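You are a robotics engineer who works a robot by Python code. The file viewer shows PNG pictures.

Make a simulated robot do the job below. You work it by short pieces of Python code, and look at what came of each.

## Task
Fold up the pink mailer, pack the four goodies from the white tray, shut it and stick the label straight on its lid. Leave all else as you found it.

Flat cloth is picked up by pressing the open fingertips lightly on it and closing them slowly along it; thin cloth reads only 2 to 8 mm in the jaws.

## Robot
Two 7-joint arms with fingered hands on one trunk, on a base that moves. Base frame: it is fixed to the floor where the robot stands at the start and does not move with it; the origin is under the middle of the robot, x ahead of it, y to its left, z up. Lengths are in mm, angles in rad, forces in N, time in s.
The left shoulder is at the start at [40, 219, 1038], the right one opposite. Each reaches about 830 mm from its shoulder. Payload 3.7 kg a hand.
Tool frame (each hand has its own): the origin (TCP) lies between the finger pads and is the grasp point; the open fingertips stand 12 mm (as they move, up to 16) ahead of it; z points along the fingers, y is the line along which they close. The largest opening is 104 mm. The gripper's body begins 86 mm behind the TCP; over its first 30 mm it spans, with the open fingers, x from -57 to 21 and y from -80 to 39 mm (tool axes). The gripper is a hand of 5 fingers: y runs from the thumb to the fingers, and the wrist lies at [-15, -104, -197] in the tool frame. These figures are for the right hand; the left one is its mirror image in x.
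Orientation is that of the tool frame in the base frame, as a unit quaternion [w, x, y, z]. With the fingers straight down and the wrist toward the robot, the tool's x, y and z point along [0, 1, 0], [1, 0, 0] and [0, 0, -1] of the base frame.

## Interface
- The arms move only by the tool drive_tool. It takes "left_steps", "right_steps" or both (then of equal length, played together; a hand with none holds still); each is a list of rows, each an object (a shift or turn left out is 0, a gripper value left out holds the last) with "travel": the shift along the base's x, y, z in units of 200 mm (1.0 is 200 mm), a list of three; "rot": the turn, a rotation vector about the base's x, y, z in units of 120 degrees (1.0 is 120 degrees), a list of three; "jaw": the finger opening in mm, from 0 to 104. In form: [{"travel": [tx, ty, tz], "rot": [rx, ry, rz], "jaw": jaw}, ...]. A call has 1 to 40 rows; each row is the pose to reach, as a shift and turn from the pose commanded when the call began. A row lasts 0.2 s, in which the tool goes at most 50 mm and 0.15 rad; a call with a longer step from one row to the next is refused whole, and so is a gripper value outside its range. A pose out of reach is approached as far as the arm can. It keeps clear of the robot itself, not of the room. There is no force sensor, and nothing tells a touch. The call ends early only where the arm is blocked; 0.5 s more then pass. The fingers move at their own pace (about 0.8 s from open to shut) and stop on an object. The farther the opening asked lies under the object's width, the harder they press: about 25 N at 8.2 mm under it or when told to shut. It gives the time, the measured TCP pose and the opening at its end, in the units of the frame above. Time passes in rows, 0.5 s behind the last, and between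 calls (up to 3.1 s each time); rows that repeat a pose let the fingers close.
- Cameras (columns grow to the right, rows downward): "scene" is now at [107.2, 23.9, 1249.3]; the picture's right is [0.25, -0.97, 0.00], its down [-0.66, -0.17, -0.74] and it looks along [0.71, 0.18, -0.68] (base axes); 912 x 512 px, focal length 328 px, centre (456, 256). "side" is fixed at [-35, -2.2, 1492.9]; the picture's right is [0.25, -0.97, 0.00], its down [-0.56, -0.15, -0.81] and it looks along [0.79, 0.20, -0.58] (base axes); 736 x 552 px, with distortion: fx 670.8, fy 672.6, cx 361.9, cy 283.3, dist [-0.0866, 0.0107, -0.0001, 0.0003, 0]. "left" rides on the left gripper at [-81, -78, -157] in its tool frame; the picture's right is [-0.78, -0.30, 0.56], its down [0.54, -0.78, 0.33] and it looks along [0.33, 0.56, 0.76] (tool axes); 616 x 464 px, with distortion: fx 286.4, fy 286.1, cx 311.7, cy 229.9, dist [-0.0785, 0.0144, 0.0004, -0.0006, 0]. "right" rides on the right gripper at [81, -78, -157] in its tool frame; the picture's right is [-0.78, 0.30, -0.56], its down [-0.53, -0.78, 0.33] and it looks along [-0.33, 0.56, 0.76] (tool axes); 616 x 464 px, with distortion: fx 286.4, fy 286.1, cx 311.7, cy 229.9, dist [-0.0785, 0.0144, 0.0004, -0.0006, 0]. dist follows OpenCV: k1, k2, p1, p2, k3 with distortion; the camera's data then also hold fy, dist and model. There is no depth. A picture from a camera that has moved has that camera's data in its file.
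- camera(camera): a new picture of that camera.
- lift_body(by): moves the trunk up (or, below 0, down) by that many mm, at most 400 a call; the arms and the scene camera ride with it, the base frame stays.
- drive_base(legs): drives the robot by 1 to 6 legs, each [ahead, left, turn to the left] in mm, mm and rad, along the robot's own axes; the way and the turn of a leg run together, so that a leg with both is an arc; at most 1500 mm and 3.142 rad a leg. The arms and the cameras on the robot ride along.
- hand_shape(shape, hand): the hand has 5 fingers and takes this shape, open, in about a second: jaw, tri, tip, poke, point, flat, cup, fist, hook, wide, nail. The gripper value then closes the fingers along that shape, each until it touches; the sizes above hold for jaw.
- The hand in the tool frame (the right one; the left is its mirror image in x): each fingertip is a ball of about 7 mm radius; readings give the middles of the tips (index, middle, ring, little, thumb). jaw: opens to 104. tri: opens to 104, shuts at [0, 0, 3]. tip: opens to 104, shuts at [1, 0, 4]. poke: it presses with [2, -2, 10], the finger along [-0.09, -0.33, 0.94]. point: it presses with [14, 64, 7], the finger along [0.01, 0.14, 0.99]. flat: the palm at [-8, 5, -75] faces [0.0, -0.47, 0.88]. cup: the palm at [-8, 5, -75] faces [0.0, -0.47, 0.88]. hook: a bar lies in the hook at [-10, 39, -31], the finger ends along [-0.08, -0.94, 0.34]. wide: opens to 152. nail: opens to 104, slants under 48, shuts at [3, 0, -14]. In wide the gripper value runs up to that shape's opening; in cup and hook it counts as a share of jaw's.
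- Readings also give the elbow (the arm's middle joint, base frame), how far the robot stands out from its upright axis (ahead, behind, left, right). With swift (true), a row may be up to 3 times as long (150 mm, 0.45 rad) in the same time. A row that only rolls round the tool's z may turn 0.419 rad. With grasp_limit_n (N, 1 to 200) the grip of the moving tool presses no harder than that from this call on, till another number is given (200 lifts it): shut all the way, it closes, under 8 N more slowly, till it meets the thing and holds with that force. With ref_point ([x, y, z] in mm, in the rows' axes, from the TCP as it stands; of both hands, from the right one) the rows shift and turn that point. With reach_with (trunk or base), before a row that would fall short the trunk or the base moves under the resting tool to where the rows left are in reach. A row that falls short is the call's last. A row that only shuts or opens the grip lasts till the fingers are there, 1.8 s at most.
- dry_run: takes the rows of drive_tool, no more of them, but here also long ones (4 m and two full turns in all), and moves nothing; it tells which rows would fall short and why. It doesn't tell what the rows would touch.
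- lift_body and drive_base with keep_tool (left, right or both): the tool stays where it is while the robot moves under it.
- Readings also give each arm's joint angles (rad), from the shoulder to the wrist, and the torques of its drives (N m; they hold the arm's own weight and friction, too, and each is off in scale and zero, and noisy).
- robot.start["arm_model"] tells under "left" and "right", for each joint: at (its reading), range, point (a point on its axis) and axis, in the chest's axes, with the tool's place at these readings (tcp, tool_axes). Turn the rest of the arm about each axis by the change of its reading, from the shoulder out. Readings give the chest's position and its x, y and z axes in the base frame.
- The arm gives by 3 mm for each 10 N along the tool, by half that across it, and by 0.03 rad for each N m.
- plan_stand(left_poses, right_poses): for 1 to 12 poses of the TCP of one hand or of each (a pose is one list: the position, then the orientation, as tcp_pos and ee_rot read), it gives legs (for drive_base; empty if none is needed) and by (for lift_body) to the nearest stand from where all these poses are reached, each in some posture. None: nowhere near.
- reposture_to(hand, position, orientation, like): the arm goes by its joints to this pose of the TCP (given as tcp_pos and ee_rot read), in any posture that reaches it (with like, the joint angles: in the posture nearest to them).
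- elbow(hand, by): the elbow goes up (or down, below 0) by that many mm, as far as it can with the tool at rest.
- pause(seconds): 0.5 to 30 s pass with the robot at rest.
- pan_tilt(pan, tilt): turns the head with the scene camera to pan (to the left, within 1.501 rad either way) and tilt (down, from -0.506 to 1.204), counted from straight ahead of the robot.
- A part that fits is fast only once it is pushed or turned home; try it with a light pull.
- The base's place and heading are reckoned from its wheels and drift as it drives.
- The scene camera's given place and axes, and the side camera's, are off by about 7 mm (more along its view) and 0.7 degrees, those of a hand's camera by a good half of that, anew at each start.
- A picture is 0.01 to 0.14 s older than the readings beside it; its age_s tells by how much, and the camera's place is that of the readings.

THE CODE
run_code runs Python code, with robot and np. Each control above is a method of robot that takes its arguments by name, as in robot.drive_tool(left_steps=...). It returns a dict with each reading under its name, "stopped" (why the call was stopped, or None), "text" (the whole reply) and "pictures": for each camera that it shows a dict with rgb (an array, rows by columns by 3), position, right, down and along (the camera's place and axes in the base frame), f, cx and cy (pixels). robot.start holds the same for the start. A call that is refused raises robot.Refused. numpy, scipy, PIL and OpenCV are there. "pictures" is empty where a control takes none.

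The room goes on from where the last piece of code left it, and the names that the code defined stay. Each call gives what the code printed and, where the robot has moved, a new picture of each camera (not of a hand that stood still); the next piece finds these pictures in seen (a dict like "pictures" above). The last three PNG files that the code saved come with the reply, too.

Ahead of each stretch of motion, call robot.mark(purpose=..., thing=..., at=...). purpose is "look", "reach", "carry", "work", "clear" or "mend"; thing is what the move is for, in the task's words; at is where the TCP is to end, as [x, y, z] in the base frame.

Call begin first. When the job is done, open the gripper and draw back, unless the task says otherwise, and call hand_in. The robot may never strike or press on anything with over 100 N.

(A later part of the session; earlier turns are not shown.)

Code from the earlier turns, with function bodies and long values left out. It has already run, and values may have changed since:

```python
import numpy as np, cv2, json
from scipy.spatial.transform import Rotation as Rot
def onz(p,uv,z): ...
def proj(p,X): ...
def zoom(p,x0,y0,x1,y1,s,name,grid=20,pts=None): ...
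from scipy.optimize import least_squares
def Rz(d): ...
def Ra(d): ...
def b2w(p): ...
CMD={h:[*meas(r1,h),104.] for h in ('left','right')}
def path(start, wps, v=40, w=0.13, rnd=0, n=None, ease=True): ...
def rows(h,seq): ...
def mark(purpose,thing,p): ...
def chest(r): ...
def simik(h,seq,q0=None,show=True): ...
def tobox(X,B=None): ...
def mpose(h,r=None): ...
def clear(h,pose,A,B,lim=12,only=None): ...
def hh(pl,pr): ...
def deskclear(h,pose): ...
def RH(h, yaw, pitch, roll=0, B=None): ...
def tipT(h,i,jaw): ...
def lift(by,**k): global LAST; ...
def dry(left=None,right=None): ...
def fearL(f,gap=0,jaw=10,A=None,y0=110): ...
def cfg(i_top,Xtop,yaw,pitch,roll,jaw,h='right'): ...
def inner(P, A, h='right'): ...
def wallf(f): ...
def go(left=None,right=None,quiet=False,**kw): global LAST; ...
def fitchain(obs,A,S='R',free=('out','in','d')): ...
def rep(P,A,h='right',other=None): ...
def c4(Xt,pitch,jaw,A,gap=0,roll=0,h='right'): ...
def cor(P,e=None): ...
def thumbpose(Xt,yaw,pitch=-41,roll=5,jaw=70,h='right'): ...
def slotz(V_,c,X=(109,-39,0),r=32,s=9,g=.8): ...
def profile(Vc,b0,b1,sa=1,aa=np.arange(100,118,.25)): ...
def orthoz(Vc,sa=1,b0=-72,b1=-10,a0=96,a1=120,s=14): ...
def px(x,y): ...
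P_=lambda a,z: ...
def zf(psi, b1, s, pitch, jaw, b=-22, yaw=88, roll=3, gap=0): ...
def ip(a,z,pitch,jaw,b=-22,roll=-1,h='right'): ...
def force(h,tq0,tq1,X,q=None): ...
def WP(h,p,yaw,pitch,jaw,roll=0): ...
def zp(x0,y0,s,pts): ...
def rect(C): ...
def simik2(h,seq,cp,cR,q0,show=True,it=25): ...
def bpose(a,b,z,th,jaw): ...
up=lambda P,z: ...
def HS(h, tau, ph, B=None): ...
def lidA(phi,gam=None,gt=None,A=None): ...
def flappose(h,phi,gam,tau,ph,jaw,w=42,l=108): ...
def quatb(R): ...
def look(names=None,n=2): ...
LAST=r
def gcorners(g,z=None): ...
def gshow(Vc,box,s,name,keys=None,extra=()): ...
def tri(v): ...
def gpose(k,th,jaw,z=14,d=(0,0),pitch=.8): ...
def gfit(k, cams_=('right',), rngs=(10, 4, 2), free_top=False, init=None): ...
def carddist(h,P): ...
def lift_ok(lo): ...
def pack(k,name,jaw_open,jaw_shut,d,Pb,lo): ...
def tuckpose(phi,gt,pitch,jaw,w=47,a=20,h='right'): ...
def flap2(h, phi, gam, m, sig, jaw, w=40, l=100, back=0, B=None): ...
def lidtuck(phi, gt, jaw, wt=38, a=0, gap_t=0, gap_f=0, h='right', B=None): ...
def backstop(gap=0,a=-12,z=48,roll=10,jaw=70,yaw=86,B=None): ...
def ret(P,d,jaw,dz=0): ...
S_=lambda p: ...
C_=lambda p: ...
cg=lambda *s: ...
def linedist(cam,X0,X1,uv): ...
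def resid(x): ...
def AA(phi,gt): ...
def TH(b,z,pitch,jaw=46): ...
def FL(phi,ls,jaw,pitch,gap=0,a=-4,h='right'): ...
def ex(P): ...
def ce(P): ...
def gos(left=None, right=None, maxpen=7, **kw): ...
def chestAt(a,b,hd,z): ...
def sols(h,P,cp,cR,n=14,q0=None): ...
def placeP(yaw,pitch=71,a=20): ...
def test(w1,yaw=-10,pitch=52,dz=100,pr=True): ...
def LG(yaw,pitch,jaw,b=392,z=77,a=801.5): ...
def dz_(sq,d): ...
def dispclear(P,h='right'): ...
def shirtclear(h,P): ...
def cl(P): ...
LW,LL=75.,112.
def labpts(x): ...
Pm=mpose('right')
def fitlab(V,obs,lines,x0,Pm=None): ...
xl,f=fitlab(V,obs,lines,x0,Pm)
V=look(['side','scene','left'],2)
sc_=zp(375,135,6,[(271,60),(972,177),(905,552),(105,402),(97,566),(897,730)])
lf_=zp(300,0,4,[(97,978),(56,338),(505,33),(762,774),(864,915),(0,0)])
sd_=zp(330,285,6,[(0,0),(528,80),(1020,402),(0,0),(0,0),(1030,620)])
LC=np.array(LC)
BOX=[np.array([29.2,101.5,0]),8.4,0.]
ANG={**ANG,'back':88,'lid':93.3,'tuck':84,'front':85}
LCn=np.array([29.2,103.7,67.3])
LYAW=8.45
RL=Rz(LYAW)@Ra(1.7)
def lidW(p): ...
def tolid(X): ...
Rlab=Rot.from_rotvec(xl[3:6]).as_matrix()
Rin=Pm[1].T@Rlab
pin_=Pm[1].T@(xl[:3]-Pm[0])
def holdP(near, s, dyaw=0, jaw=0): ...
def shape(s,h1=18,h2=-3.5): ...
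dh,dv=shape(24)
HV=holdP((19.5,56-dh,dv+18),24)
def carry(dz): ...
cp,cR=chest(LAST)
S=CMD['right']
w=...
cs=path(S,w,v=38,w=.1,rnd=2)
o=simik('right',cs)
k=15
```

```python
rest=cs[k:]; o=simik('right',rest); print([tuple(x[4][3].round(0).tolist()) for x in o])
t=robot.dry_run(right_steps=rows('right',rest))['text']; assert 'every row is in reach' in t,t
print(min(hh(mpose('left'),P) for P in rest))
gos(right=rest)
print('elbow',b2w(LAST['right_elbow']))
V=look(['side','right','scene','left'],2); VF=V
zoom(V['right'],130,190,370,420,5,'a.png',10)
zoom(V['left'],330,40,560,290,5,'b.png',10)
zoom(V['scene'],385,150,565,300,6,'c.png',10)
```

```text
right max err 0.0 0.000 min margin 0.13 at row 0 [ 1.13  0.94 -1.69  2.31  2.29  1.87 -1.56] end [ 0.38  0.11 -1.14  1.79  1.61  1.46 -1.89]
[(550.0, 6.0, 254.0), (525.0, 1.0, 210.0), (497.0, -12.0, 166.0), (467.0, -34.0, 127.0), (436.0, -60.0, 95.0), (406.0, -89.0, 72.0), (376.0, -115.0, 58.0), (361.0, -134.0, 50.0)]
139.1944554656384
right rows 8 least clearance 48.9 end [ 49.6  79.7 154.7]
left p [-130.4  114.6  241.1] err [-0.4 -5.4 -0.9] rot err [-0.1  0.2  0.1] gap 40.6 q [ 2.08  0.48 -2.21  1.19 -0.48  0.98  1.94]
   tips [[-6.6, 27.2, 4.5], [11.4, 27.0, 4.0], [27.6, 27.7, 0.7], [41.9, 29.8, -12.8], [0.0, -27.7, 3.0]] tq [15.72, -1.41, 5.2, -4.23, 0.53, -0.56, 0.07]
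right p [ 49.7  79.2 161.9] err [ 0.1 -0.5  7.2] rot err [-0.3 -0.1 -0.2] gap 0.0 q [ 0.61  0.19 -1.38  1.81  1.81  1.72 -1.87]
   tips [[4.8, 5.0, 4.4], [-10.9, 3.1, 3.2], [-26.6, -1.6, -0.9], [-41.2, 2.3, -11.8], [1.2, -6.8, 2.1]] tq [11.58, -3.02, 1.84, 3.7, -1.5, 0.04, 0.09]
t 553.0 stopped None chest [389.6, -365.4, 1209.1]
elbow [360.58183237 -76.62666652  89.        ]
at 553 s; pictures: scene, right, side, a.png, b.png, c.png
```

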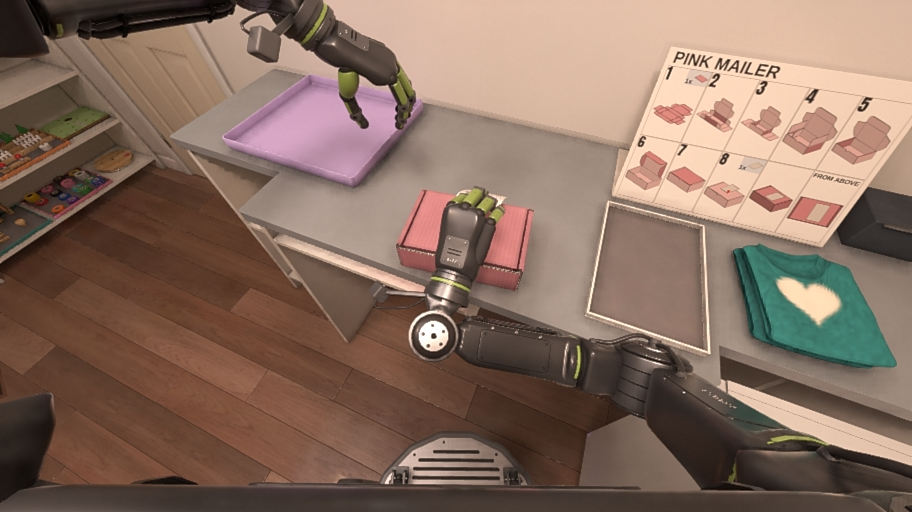

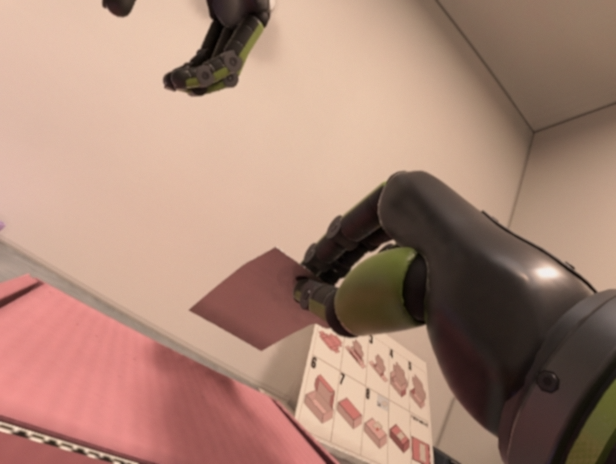

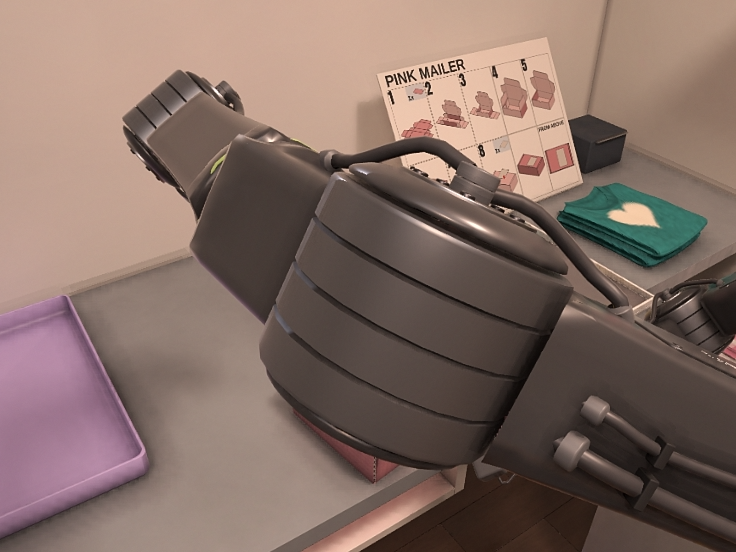

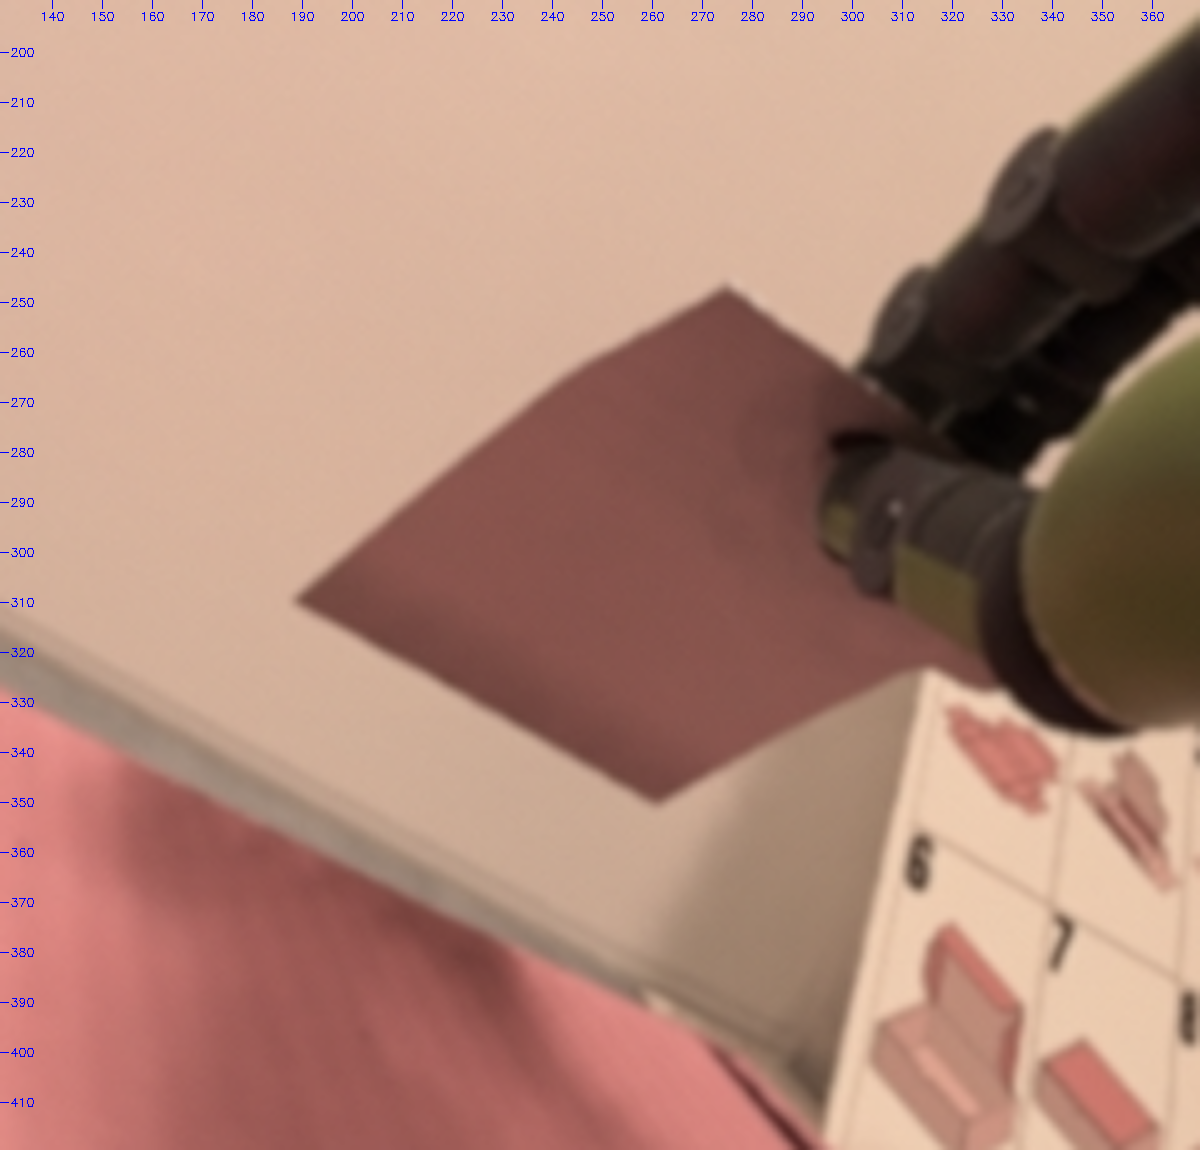

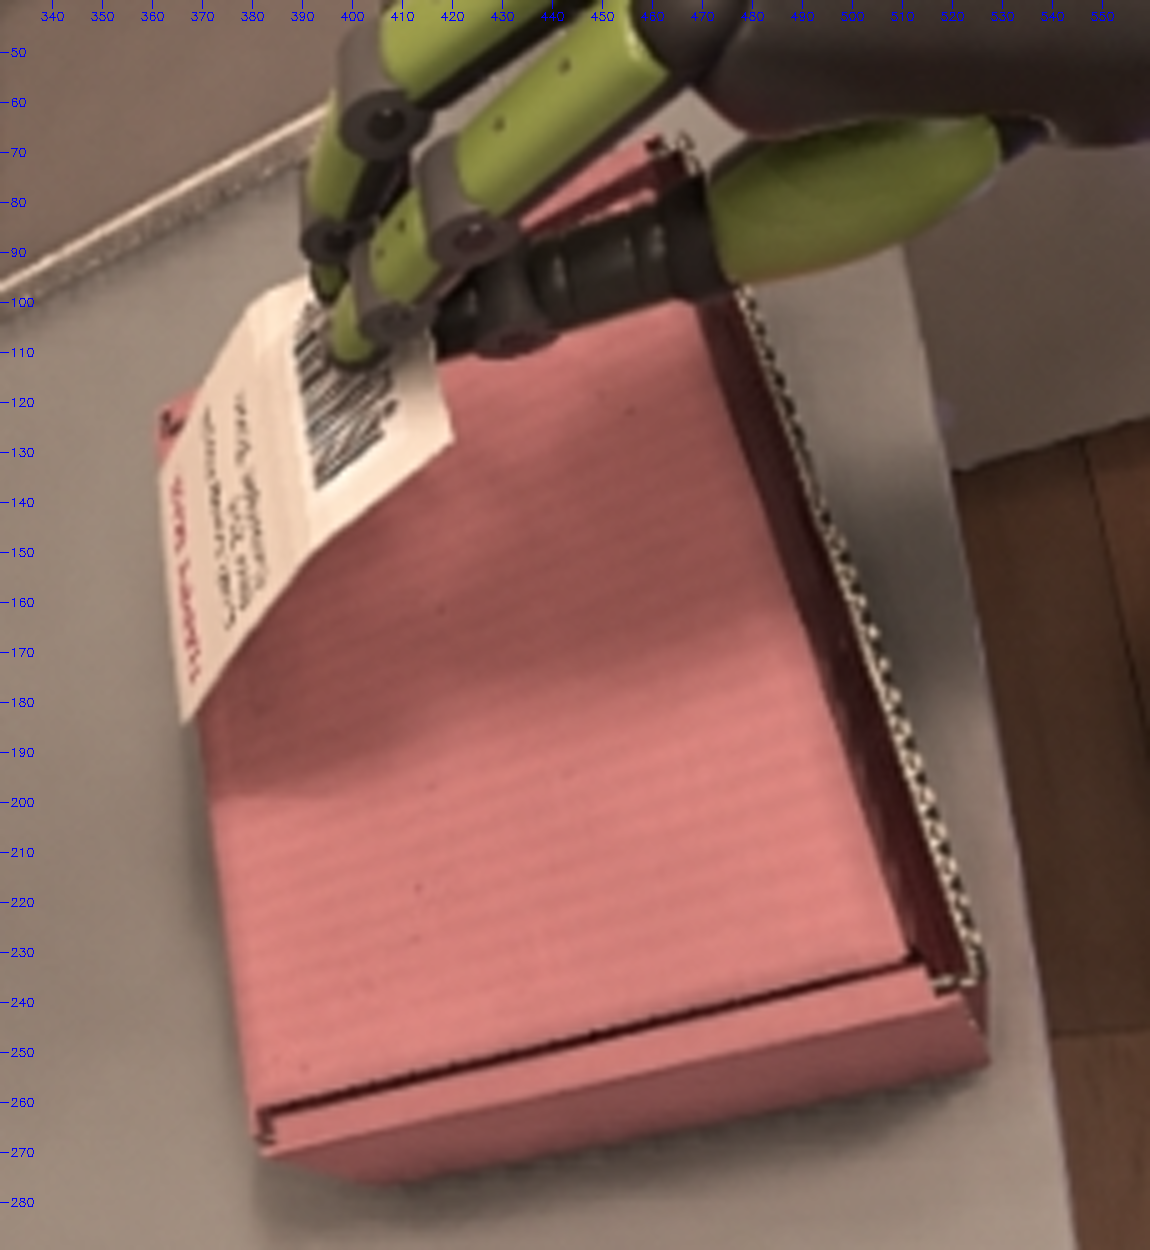

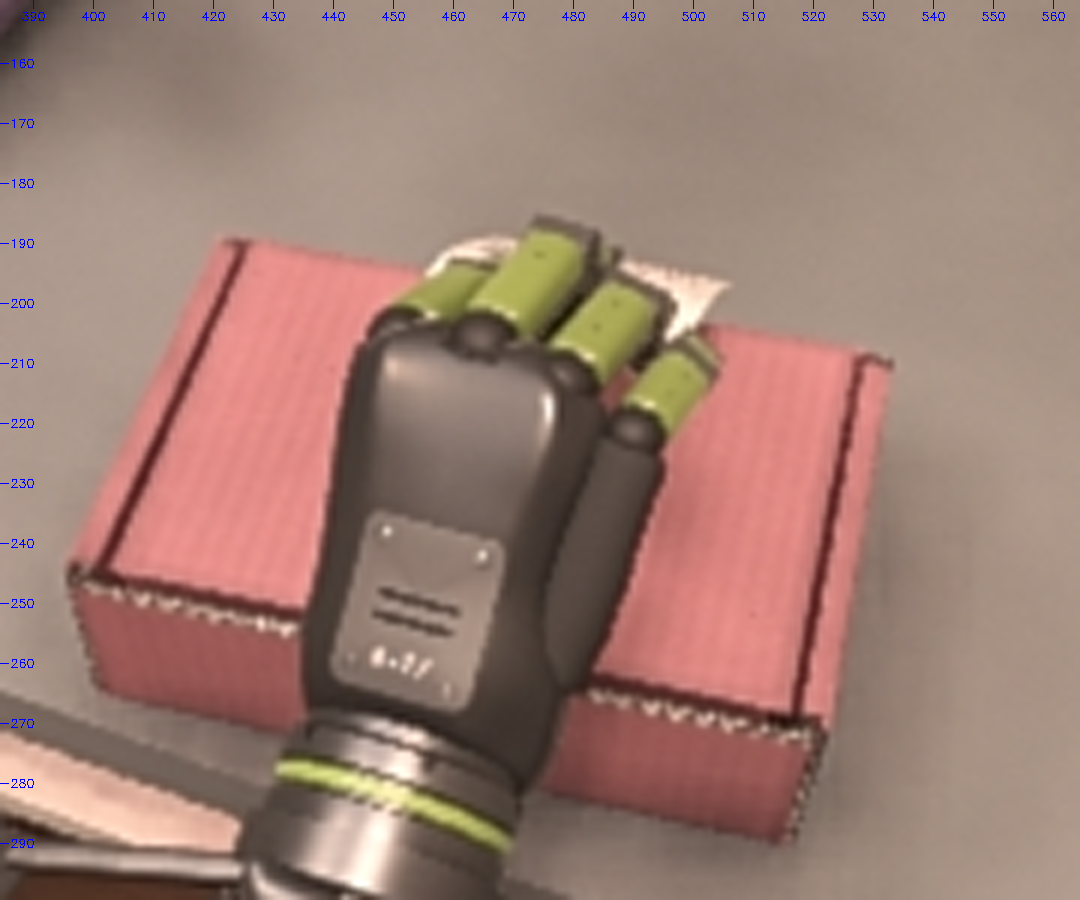

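```python
LP=np.array([lidW(p) for p in [(-105.6,71.5,0),(105.6,71.5,0),(105.6,-71.5,0),(-105.6,-71.5,0)]])
lo_=np.array(zp(330,40,5,[(260,1112),(160,437),(657,190),(905,957)]))
print('left lid resid',(proj(V['left'],LP)-lo_).round(1))
print('right lid proj',proj(V['right'],LP).round(1))
dl=(proj(V['left'],LP)-lo_)[[0,2,3]].mean(0)
oR=np.array(zp(130,190,5,[(727,285),(575,370),(293,601),(658,805)])); oL=np.array(zp(330,40,5,[(457,440),(308,556),(182,726),(160,465)]))+dl
for dr in [(0,0),(1.8,-1.3)]:
    XX=np.array([tri([(V['right'],a-dr),(V['left'],b)]) for a,b in zip(oR,oL)])
    print(tolid(XX).round(1),[(proj(V['right'],X[None])[0]-a+dr).round(1) for X,a in zip(XX,oR)])
zoom(V['right'],0,250,360,464,3,'a.png',10)
Pm=mpose('right'); obs=[('right',i,a-(1.8,-1.3)) for i,a in zip((0,2,6,7),oR)]+[('left',i,a) for i,a in zip((0,2,6,7),oL)]
x0=np.r_[Pm[0]+Pm[1]@pin_,Rot.from_matrix(Pm[1]@Rin).as_rotvec(),xl[6:]]
xl2,f=fitlab(V,obs,[],x0,None); print(f.round(1)); print(tolid(labpts(xl2)).round(1),np.degrees(Rot.from_matrix(RL.T@Rot.from_rotvec(xl2[3:6]).as_matrix()).as_euler('ZXY')).round(1),np.degrees(xl2[6:]).round(1))
```

```text
left lid resid [[-0.2 -1.5]
 [ 0.2 -0.9]
 [-2.6 -2.6]
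 [ 1.  -1.4]]
right lid proj [[  47.9  279.7]
 [ 271.9  393.7]
 [ 375.4  508.4]
 [-112.1  364.8]]
[[-18.7 -30.6  95.9]
 [-16.5   6.   81.3]
 [-12.9  63.6  31.6]
 [ 64.4  58.7  33.3]] [array([1.7, 0.1]), array([-0.1, -0. ]), array([1.5, 0.1]), array([ 3., -0.])]
[[-18.6 -30.2  95. ]
 [-16.4   6.4  80.2]
 [-12.8  64.2  30.2]
 [ 64.7  59.5  31.9]] [array([2.6, 0.1]), array([0.7, 0. ]), array([2.3, 0.1]), array([ 3.9, -0.1])]
[ 1.1  0.6  0.5  0.   2.4 -0.2  1.7 -0.9 -1.4  2.7  0.9  0.5  1.8  1.
  1.3  4.2  0.   0.2]
[[-18.7 -28.8  94.5]
 [ 56.3 -32.4  95.3]
 [-16.8   5.6  80. ]
 [ 58.1   1.9  80.9]
 [-15.2  33.4  55.2]
 [ 59.7  29.8  56.1]
 [-13.5  61.7  30.8]
 [ 61.4  58.   31.7]] [ -3.1 -22.8  -0.7] [18.8 -0.9]
at 553 s; pictures: a.png
```

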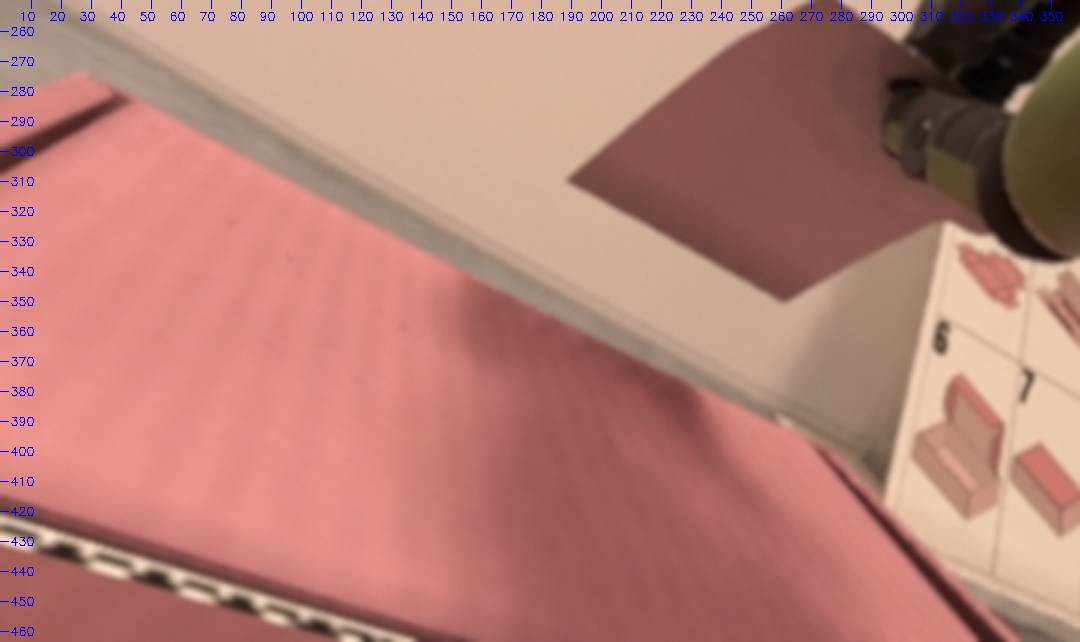

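```python
def adj(c,r,t):
    d=dict(c); Rr=Rot.from_rotvec(r).as_matrix()
    for k in ('right','down','along'): d[k]=Rr@np.array(c[k])
    d['position']=np.array(c['position'])+t; return d
print([k for k in V['right'].keys()])
def joint(V,obs,lidobs,lidlines,x0,lines=()):
    cs_=sorted(set(o[0] for o in obs))
    def cams_(z): return {c:adj(V[c],z[8+6*i:11+6*i],z[11+6*i:14+6*i]) for i,c in enumerate(cs_)}
    def res(z):
        C=cams_(z); X=labpts(z[:8]); r=[]
        for c,i,uv in obs: r+=list(proj(C[c],X[i][None])[0]-uv)
        for c,i,j,uv in lines: r.append(linedist(C[c],X[i],X[j],np.array(uv)))
        for c,i,uv in lidobs: r+=list(proj(C[c],LP[i][None])[0]-uv)
        for c,i,j,uv in lidlines: r.append(linedist(C[c],LP[i],LP[j],np.array(uv)))
        for i in range(len(cs_)): r+=list(z[8+6*i:11+6*i]/.008)+list(z[11+6*i:14+6*i]/3)
        r+=list((z[6:8]-x0[6:8])/.3)
        return np.array(r)
    s=least_squares(res,np.r_[x0,np.zeros(6*len(cs_))]); z=s.x
    print('res',s.fun.round(1)); print(tolid(labpts(z[:8])).round(1),'yaw,slope,roll',np.degrees(Rot.from_matrix(RL.T@Rot.from_rotvec(z[3:6]).as_matrix()).as_euler('ZXY')).round(1),np.degrees(z[6:8]).round(1))
    return z[:8]
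obs=[('right',i,a) for i,a in zip((0,2,6,7),oR)]+[('left',i,a-dl) for i,a in zip((0,2,6,7),oL)]
lidobs=[('left',0,lo_[0]),('left',2,lo_[2]),('left',3,lo_[3]),('right',0,np.array(zp(0,250,3,[(135,97)])[0])),('right',1,np.array(zp(0,250,3,[(812,447)])[0]))]
lidl=[('right',3,2,zp(0,250,3,[(20,503)])[0]),('right',3,2,zp(0,250,3,[(400,620)])[0]),('left',0,1,zp(330,40,5,[(205,780)])[0]),('right',0,1,zp(0,250,3,[(470,270)])[0])]
xl3=joint(V,obs,lidobs,lidl,xl2)
```

```text
['position', 'right', 'down', 'along', 'f', 'cx', 'cy', 'fy', 'dist', 'model', 'age_s', 'rgb']
res [ 0.3  0.3 -0.7 -0.3  0.5 -0.2  0.6 -0.2 -0.8  1.   0.6 -1.2  0.6 -0.7
  0.3  1.7 -1.  -0.5 -1.6 -1.2  0.7  0.8 -0.3  0.1  0.4 -0.9  0.6 -0.3
 -1.3 -1.8 -0.7 -0.7  0.8  0.2  0.2 -0.2 -0.5 -0.9 -0.1 -0.1  0.8  1.1
  0.   0. ]
[[-20.4 -30.2  97.6]
 [ 54.5 -33.8  99. ]
 [-18.4   4.3  83.4]
 [ 56.5   0.7  84.8]
 [-16.6  32.3  58.8]
 [ 58.3  28.7  60.2]
 [-14.8  60.6  34.4]
 [ 60.1  56.9  35.8]] yaw,slope,roll [ -3.2 -22.3  -1.2] [18.9 -0.4]
at 553 s; pictures: none, as the robot has not moved
```

```python
Pm=mpose('right'); Rin=Pm[1].T@Rot.from_rotvec(xl3[3:6]).as_matrix(); pin_=Pm[1].T@(xl3[:3]-Pm[0]); print(pin_.round(1))
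eP=Pm[0]-CMD['right'][0]; eRot=Pm[1]@CMD['right'][1].T
def cp_(P): return (P[0]-eP,eRot.T@P[1],P[2])
H1=holdP((19.5,-34.4,70),22.3)
FIN=holdP((19.5,-48.7,31),30)
print(clear('right',H1,ANG,BOX,60),clear('right',FIN,ANG,BOX,20),deskclear('right',FIN))
sq=path(CMD['right'],[cp_(H1)],v=10,w=.04)
full=sq+path(sq[-1],[cp_(FIN)],v=10); o=simik('right',full); print(o[len(sq)-1][4][3].round(0),o[-1][4][3].round(0)); dry(right=full)
mark('carry','label',sq[-1][0])
gos(right=sq)
print('elbow',b2w(LAST['right_elbow']))
V=look(['right','scene','left'],2); VG=V
zoom(V['right'],0,190,370,464,3,'a.png',10)
zoom(V['left'],330,40,560,290,5,'b.png',10)
```

```text
[-1.6  0.4 -7.9]
{'front': (28.5, (-2, -42, -51)), 'lid': (35.7, (-1, -37, -41)), 'tuck': (35.7, (-1, -37, -41))} {'front': (-2.1, (0, -32, -31)), 'lid': (3.6, (0, -25, -17)), 'tuck': (3.7, (0, -27, -21))} (66.3, (-2, -42, -51))
right max err 0.0 0.000 min margin 0.39 at row 0 [ 0.5   0.17 -1.29  1.77  1.72  1.61 -1.84] end [ 0.14  0.06 -0.99  1.74  1.53  1.27 -1.77]
[ 377. -146.   49.] [ 375. -207.   33.]
10 rows: every row is in reach
right rows 4 least clearance 21.0 end [ 51.8  78.4 126.4]
left p [-130.2  114.6  241.1] err [-0.2 -5.4 -0.9] rot err [-0.1  0.2  0.1] gap 40.6 q [ 2.08  0.48 -2.21  1.19 -0.48  0.98  1.94]
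   tips [[-6.6, 27.2, 4.5], [11.4, 27.0, 4.0], [27.6, 27.7, 0.7], [41.9, 29.8, -12.8], [0.0, -27.7, 3.0]] tq [15.75, -1.98, 5.25, -4.15, 0.51, -0.48, 0.02]
right p [ 55.   78.6 131.8] err [3.3 0.2 5.4] rot err [-0.2 -0.1 -0.2] gap 0.0 q [ 0.56  0.23 -1.4   1.78  1.79  1.68 -1.75]
   tips [[4.6, 3.1, 3.6], [-10.9, 3.1, 3.2], [-26.6, -1.6, -0.9], [-41.2, 2.3, -11.8], [-0.6, -7.4, 1.9]] tq [10.93, -3.27, 1.78, 3.75, -1.6, 0.17, 0.09]
t 554.3 stopped None chest [389.6, -365.5, 1209.1]
elbow [377.15756514 -77.84940245  85.        ]
at 554 s; pictures: scene, right, side, a.png, b.png
```

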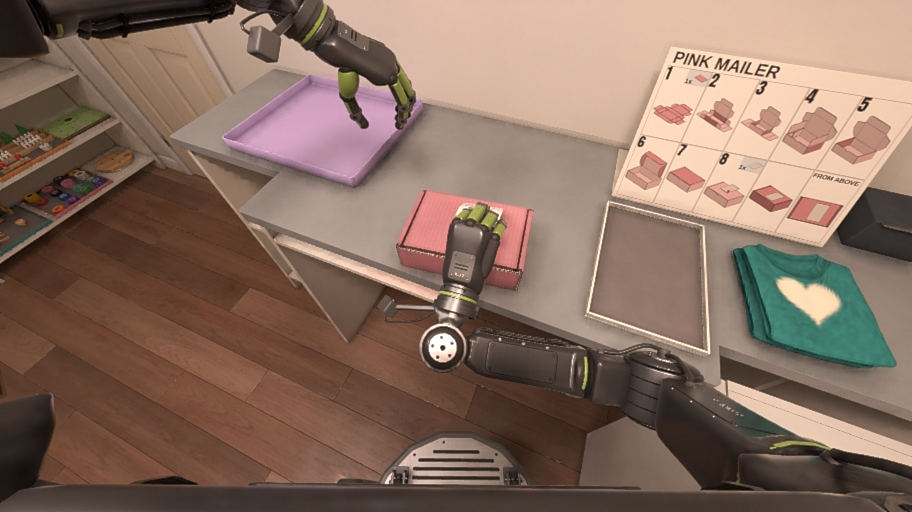

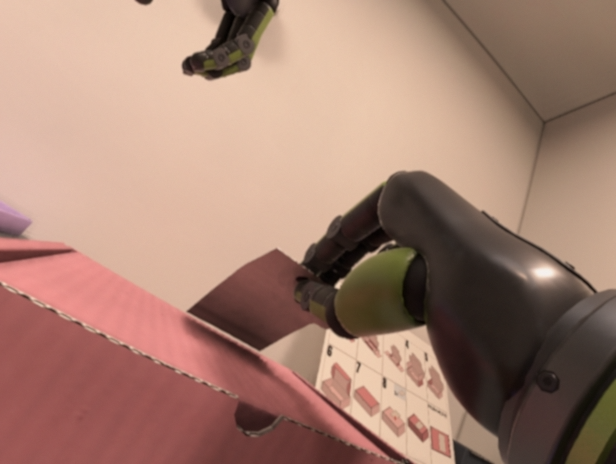

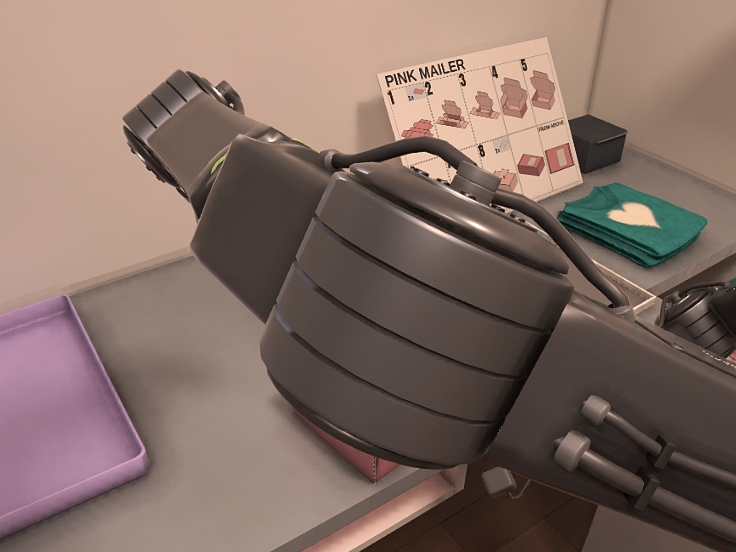

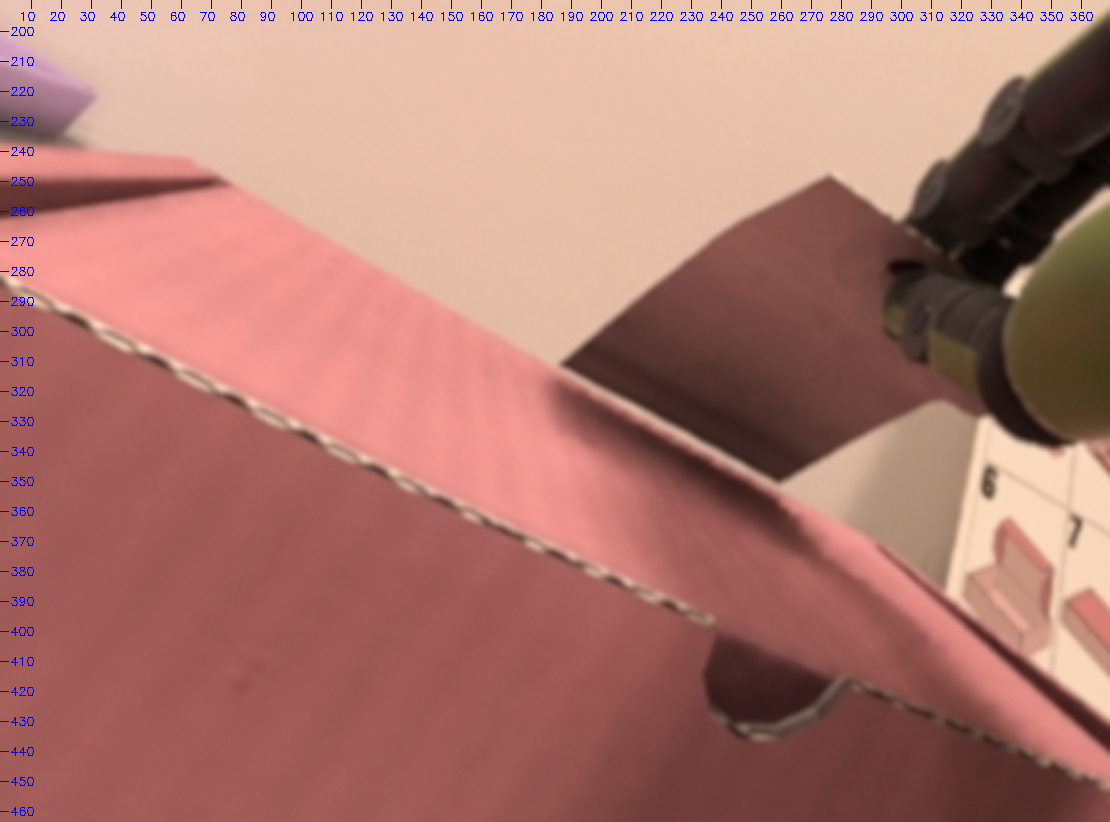

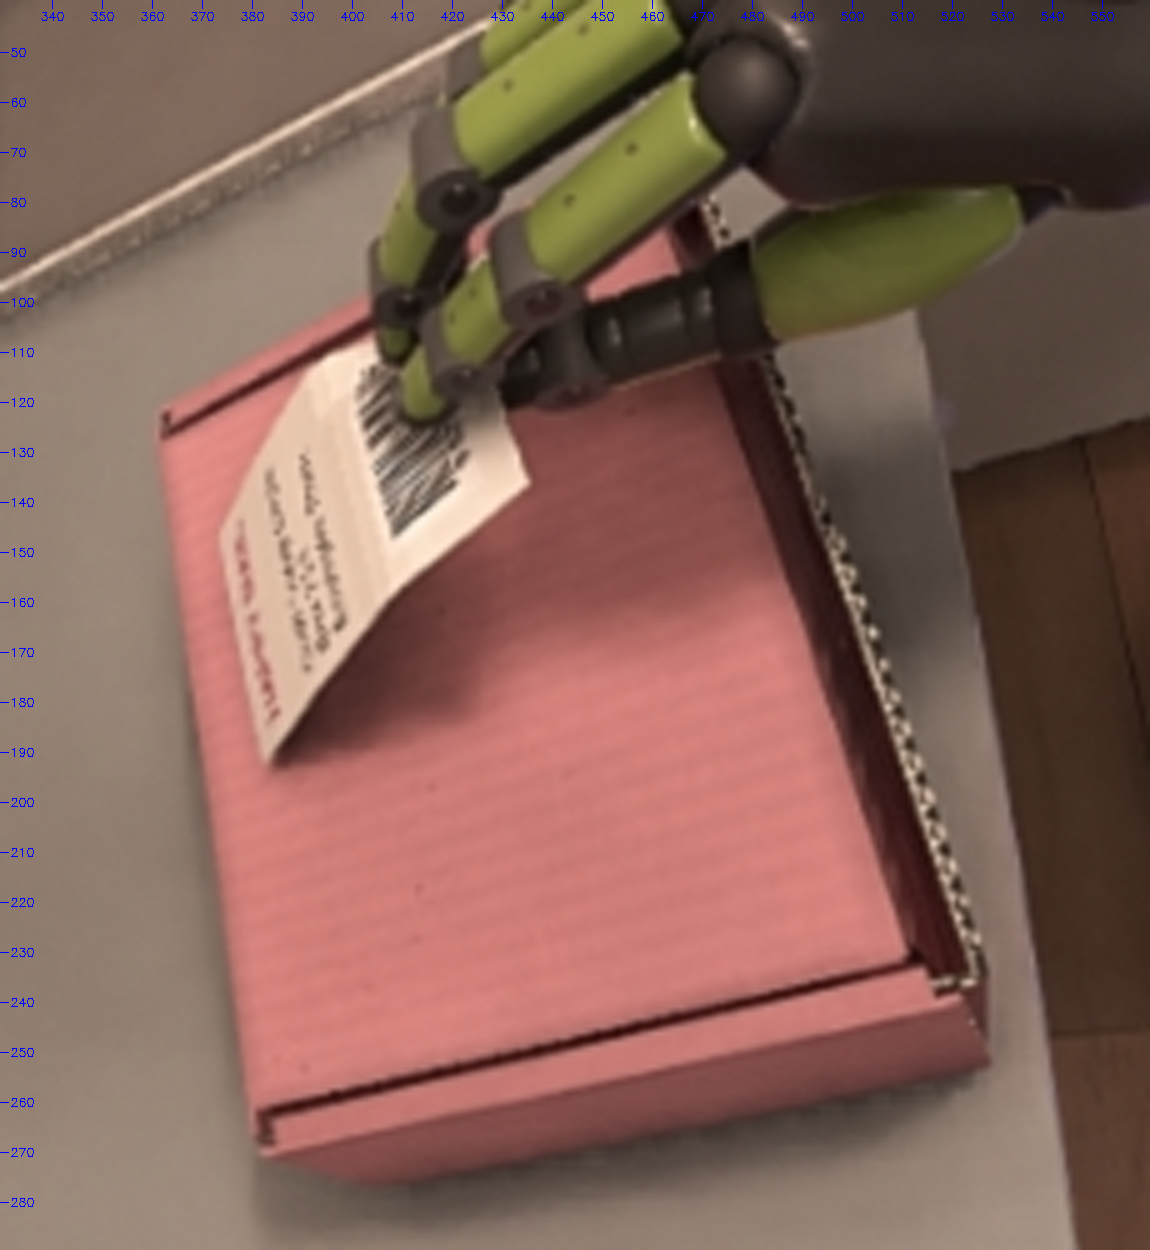

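```python
oR=np.array(zp(0,190,3,[(831,174),(735,225),(558,364),(780,484)])); oL=np.array(zp(330,40,5,[(531,483),(386,600),(270,768),(219,533)]))
obs=[('right',i,a) for i,a in zip((0,2,6,7),oR)]+[('left',i,a) for i,a in zip((0,2,6,7),oL)]
lo_=np.array(zp(330,40,5,[(260,1112),(163,439),(657,190),(905,957)]))
lidobs=[('left',0,lo_[0]),('left',1,lo_[1]),('left',3,lo_[3]),('right',0,np.array(zp(0,190,3,[(232,182)])[0])),('right',1,np.array(zp(0,190,3,[(875,542)])[0]))]
lidl=[('left',3,2,zp(330,40,5,[(720,395)])[0]),('left',3,2,zp(330,40,5,[(790,590)])[0]),('left',0,1,zp(330,40,5,[(205,780)])[0]),('right',0,1,zp(0,190,3,[(470,318)])[0])]
Pm=mpose('right'); x0=np.r_[Pm[0]+Pm[1]@pin_,Rot.from_matrix(Pm[1]@Rin).as_rotvec(),xl3[6:]]
print(tolid(labpts(x0)).round(1))
xl4=joint(V,obs,lidobs,lidl,x0)
```

```text
[[-14.8 -34.2  68.2]
 [ 60.2 -34.2  68.2]
 [-14.8   0.4  54.1]
 [ 60.2   0.3  54. ]
 [-14.8  28.5  29.5]
 [ 60.2  28.4  29.5]
 [-14.7  56.8   5.1]
 [ 60.3  56.7   5.1]]
res [ 0.6  0.3 -0.7 -0.9  0.2  0.5  0.4  0.1 -0.6  1.   1.1 -1.2 -0.7 -0.1
  0.   1.  -0.7 -0.4 -0.7 -0.4  0.6 -0.1  0.5  0.  -0.8 -0.7 -0.   0.3
 -1.1 -0.6  0.  -0.2 -0.   0.3 -0.2 -0.2  0.3 -0.2  0.4  0.3  1.   0.6
  0.   0. ]
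[[-14.6 -36.5  67.3]
 [ 60.3 -33.8  67.7]
 [-15.8  -1.9  53.2]
 [ 59.2   0.7  53.7]
 [-16.6  25.9  28.2]
 [ 58.4  28.5  28.7]
 [-17.4  53.6   3.3]
 [ 57.6  56.3   3.8]] yaw,slope,roll [  1.8 -22.2  -0.4] [19.7 -0. ]
at 554 s; pictures: none, as the robot has not moved
```

```python
Rin=Pm[1].T@Rot.from_rotvec(xl4[3:6]).as_matrix(); pin_=Pm[1].T@(xl4[:3]-Pm[0])
eP=Pm[0]-CMD['right'][0]; eRot=Pm[1]@CMD['right'][1].T
MID=holdP((20.3,-43,49),26,.4); FIN=holdP((20.3,-47.5,35),32,.4)
print(clear('right',FIN,ANG,BOX,20))
def LPress(a,b,gap,yaw=75,roll=0,jaw=30,pitch=0):
    # a,b: point between thumb and index/middle, in lid coordinates
    R=RH('left',yaw,pitch,roll,BOX); X=lidW((a,b,0)); P=(X+[0,0,30],R,jaw)
    tp=np.array([tipT('left',i,jaw) for i in (0,1,2,4)])@R.T+P[0]; zz=tolid(tp)[:,2]-7.3
    return (P[0]+[0,0,gap-zz.min()],R,jaw)
for yaw,roll in [(75,0),(85,0),(85,4),(65,0)]:
    P=LPress(19,37,0,yaw,roll); tp=np.array([tipT('left',i,30) for i in (0,1,2,4)])@P[1].T+P[0]
    print(yaw,roll,tolid(tp).round(0).tolist(),round(hh(P,FIN)))
    sq=path(CMD['left'],[LPress(0,45,70,yaw,roll),LPress(19,37,20,yaw,roll),P],v=30); simik('left',sq); dry(left=sq)
```

```text
{'front': (3.7, (0, -32, -31)), 'lid': (8.8, (0, -27, -21)), 'tuck': (8.9, (0, -27, -21))}
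75 0 [[42.0, 37.0, 8.0], [37.0, 54.0, 7.0], [33.0, 69.0, 11.0], [-2.0, 32.0, 9.0]] 51
left max err 0.0 0.000 min margin 0.47 at row 0 [ 2.    0.47 -2.1   1.15 -0.57  1.01  1.99] end [ 1.56  0.19 -1.8   1.06 -0.95  0.9   2.22]
10 rows: every row is in reach
85 0 [[41.0, 33.0, 8.0], [40.0, 50.0, 7.0], [39.0, 66.0, 11.0], [-3.0, 35.0, 9.0]] 52
left max err 0.0 0.000 min margin 0.47 at row 0 [ 2.    0.47 -2.1   1.15 -0.57  1.02  1.97] end [ 1.51  0.13 -1.72  0.92 -0.93  1.07  2.  ]
10 rows: every row is in reach
85 4 [[41.0, 33.0, 7.0], [40.0, 50.0, 8.0], [39.0, 66.0, 13.0], [-3.0, 36.0, 9.0]] 48
left max err 0.0 0.000 min margin 0.47 at row 0 [ 2.    0.47 -2.1   1.15 -0.57  1.01  1.97] end [ 1.52  0.18 -1.74  1.03 -0.97  0.98  2.02]
10 rows: every row is in reach
65 0 [[41.0, 41.0, 8.0], [34.0, 56.0, 7.0], [28.0, 71.0, 11.0], [-1.0, 28.0, 9.0]] 45
left max err 0.0 0.000 min margin 0.46 at row 0 [ 2.01  0.47 -2.11  1.16 -0.57  0.99  2.  ] end [ 1.64  0.22 -1.94  1.18 -0.96  0.72  2.45]
10 rows: every row is in reach
at 554 s; pictures: scene, side
```

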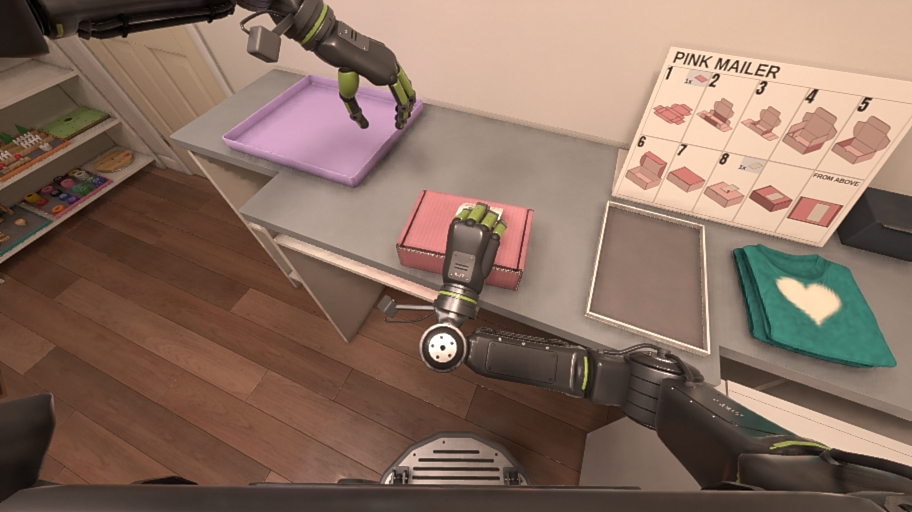

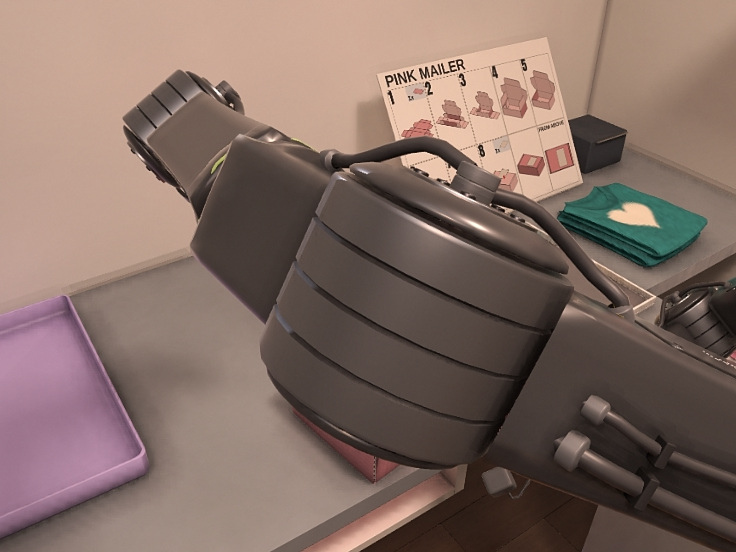

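```python
eLf=mpose('left')[0]-CMD['left'][0]; print(eLf)
def cpl(P): return (P[0]-eLf,P[1],P[2])
T0=holdP((20.3,-35.3,66),22.3,.4)
sr=[cp_(T0)]+path(cp_(T0),[cp_(MID),cp_(FIN)],v=6,w=.04,ease=False); print(len(sr))
slf=path(CMD['left'],[cpl(LPress(-30,42,90,80,2)),cpl(LPress(12,35,35,85,2))],v=30,rnd=1)
N=max(len(sr),len(slf)); pad=lambda s,N:s+[s[-1]]*(N-len(s))
print('hh',min(hh(a,b) for a,b in zip(pad(slf,N),pad(sr,N)))); dry(left=slf,right=sr)
mark('carry','label',sr[-1][0])
gos(left=slf,right=sr)
print('elbow',b2w(LAST['right_elbow']))
V=look(['right','scene','left'],2); VH=V
zoom(V['left'],230,40,616,440,3,'b.png',10)
zoom(V['scene'],385,150,565,300,6,'c.png',10)
```

```text
[-0.22081259 -5.42715371 -0.9       ]
7
hh 56.569105388861615
9 rows: every row is in reach
left rows 9 least clearance 37.8 end [ 36.1 145.5 115.6]
right rows 7 least clearance -2.0 end [51.2 66.3 92.1]
left p [ 38.  140.8 112.1] err [ 1.9 -4.7 -3.5] rot err [-0.3  0.2  0.4] gap 31.2 q [ 1.77  0.12 -2.13  1.03 -0.46  0.92  1.86]
   tips [[-5.9, 21.3, 3.7], [10.7, 21.9, 4.1], [28.2, 22.9, -0.3], [42.3, 24.2, -12.2], [0.0, -23.0, 3.5]] tq [16.41, -0.58, 5.05, -3.68, 0.59, -0.25, 0.0]
right p [52.9 65.7 97.8] err [ 1.6 -0.6  5.7] rot err [ 0.1 -0.1 -0.1] gap 0.0 q [ 0.51  0.19 -1.38  1.79  1.89  1.72 -1.79]
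   tips [[4.6, 3.1, 3.6], [-10.9, 3.1, 3.2], [-26.6, -1.6, -0.9], [-41.2, 2.3, -11.8], [-0.6, -7.4, 1.9]] tq [10.72, -3.5, 1.28, 3.52, -1.63, 0.13, 0.06]
t 557.2 stopped None chest [391.0, -365.0, 1208.1]
elbow [369.45406586 -97.83830184  72.1       ]
at 557 s; pictures: scene, right, left, side, b.png, c.png
```

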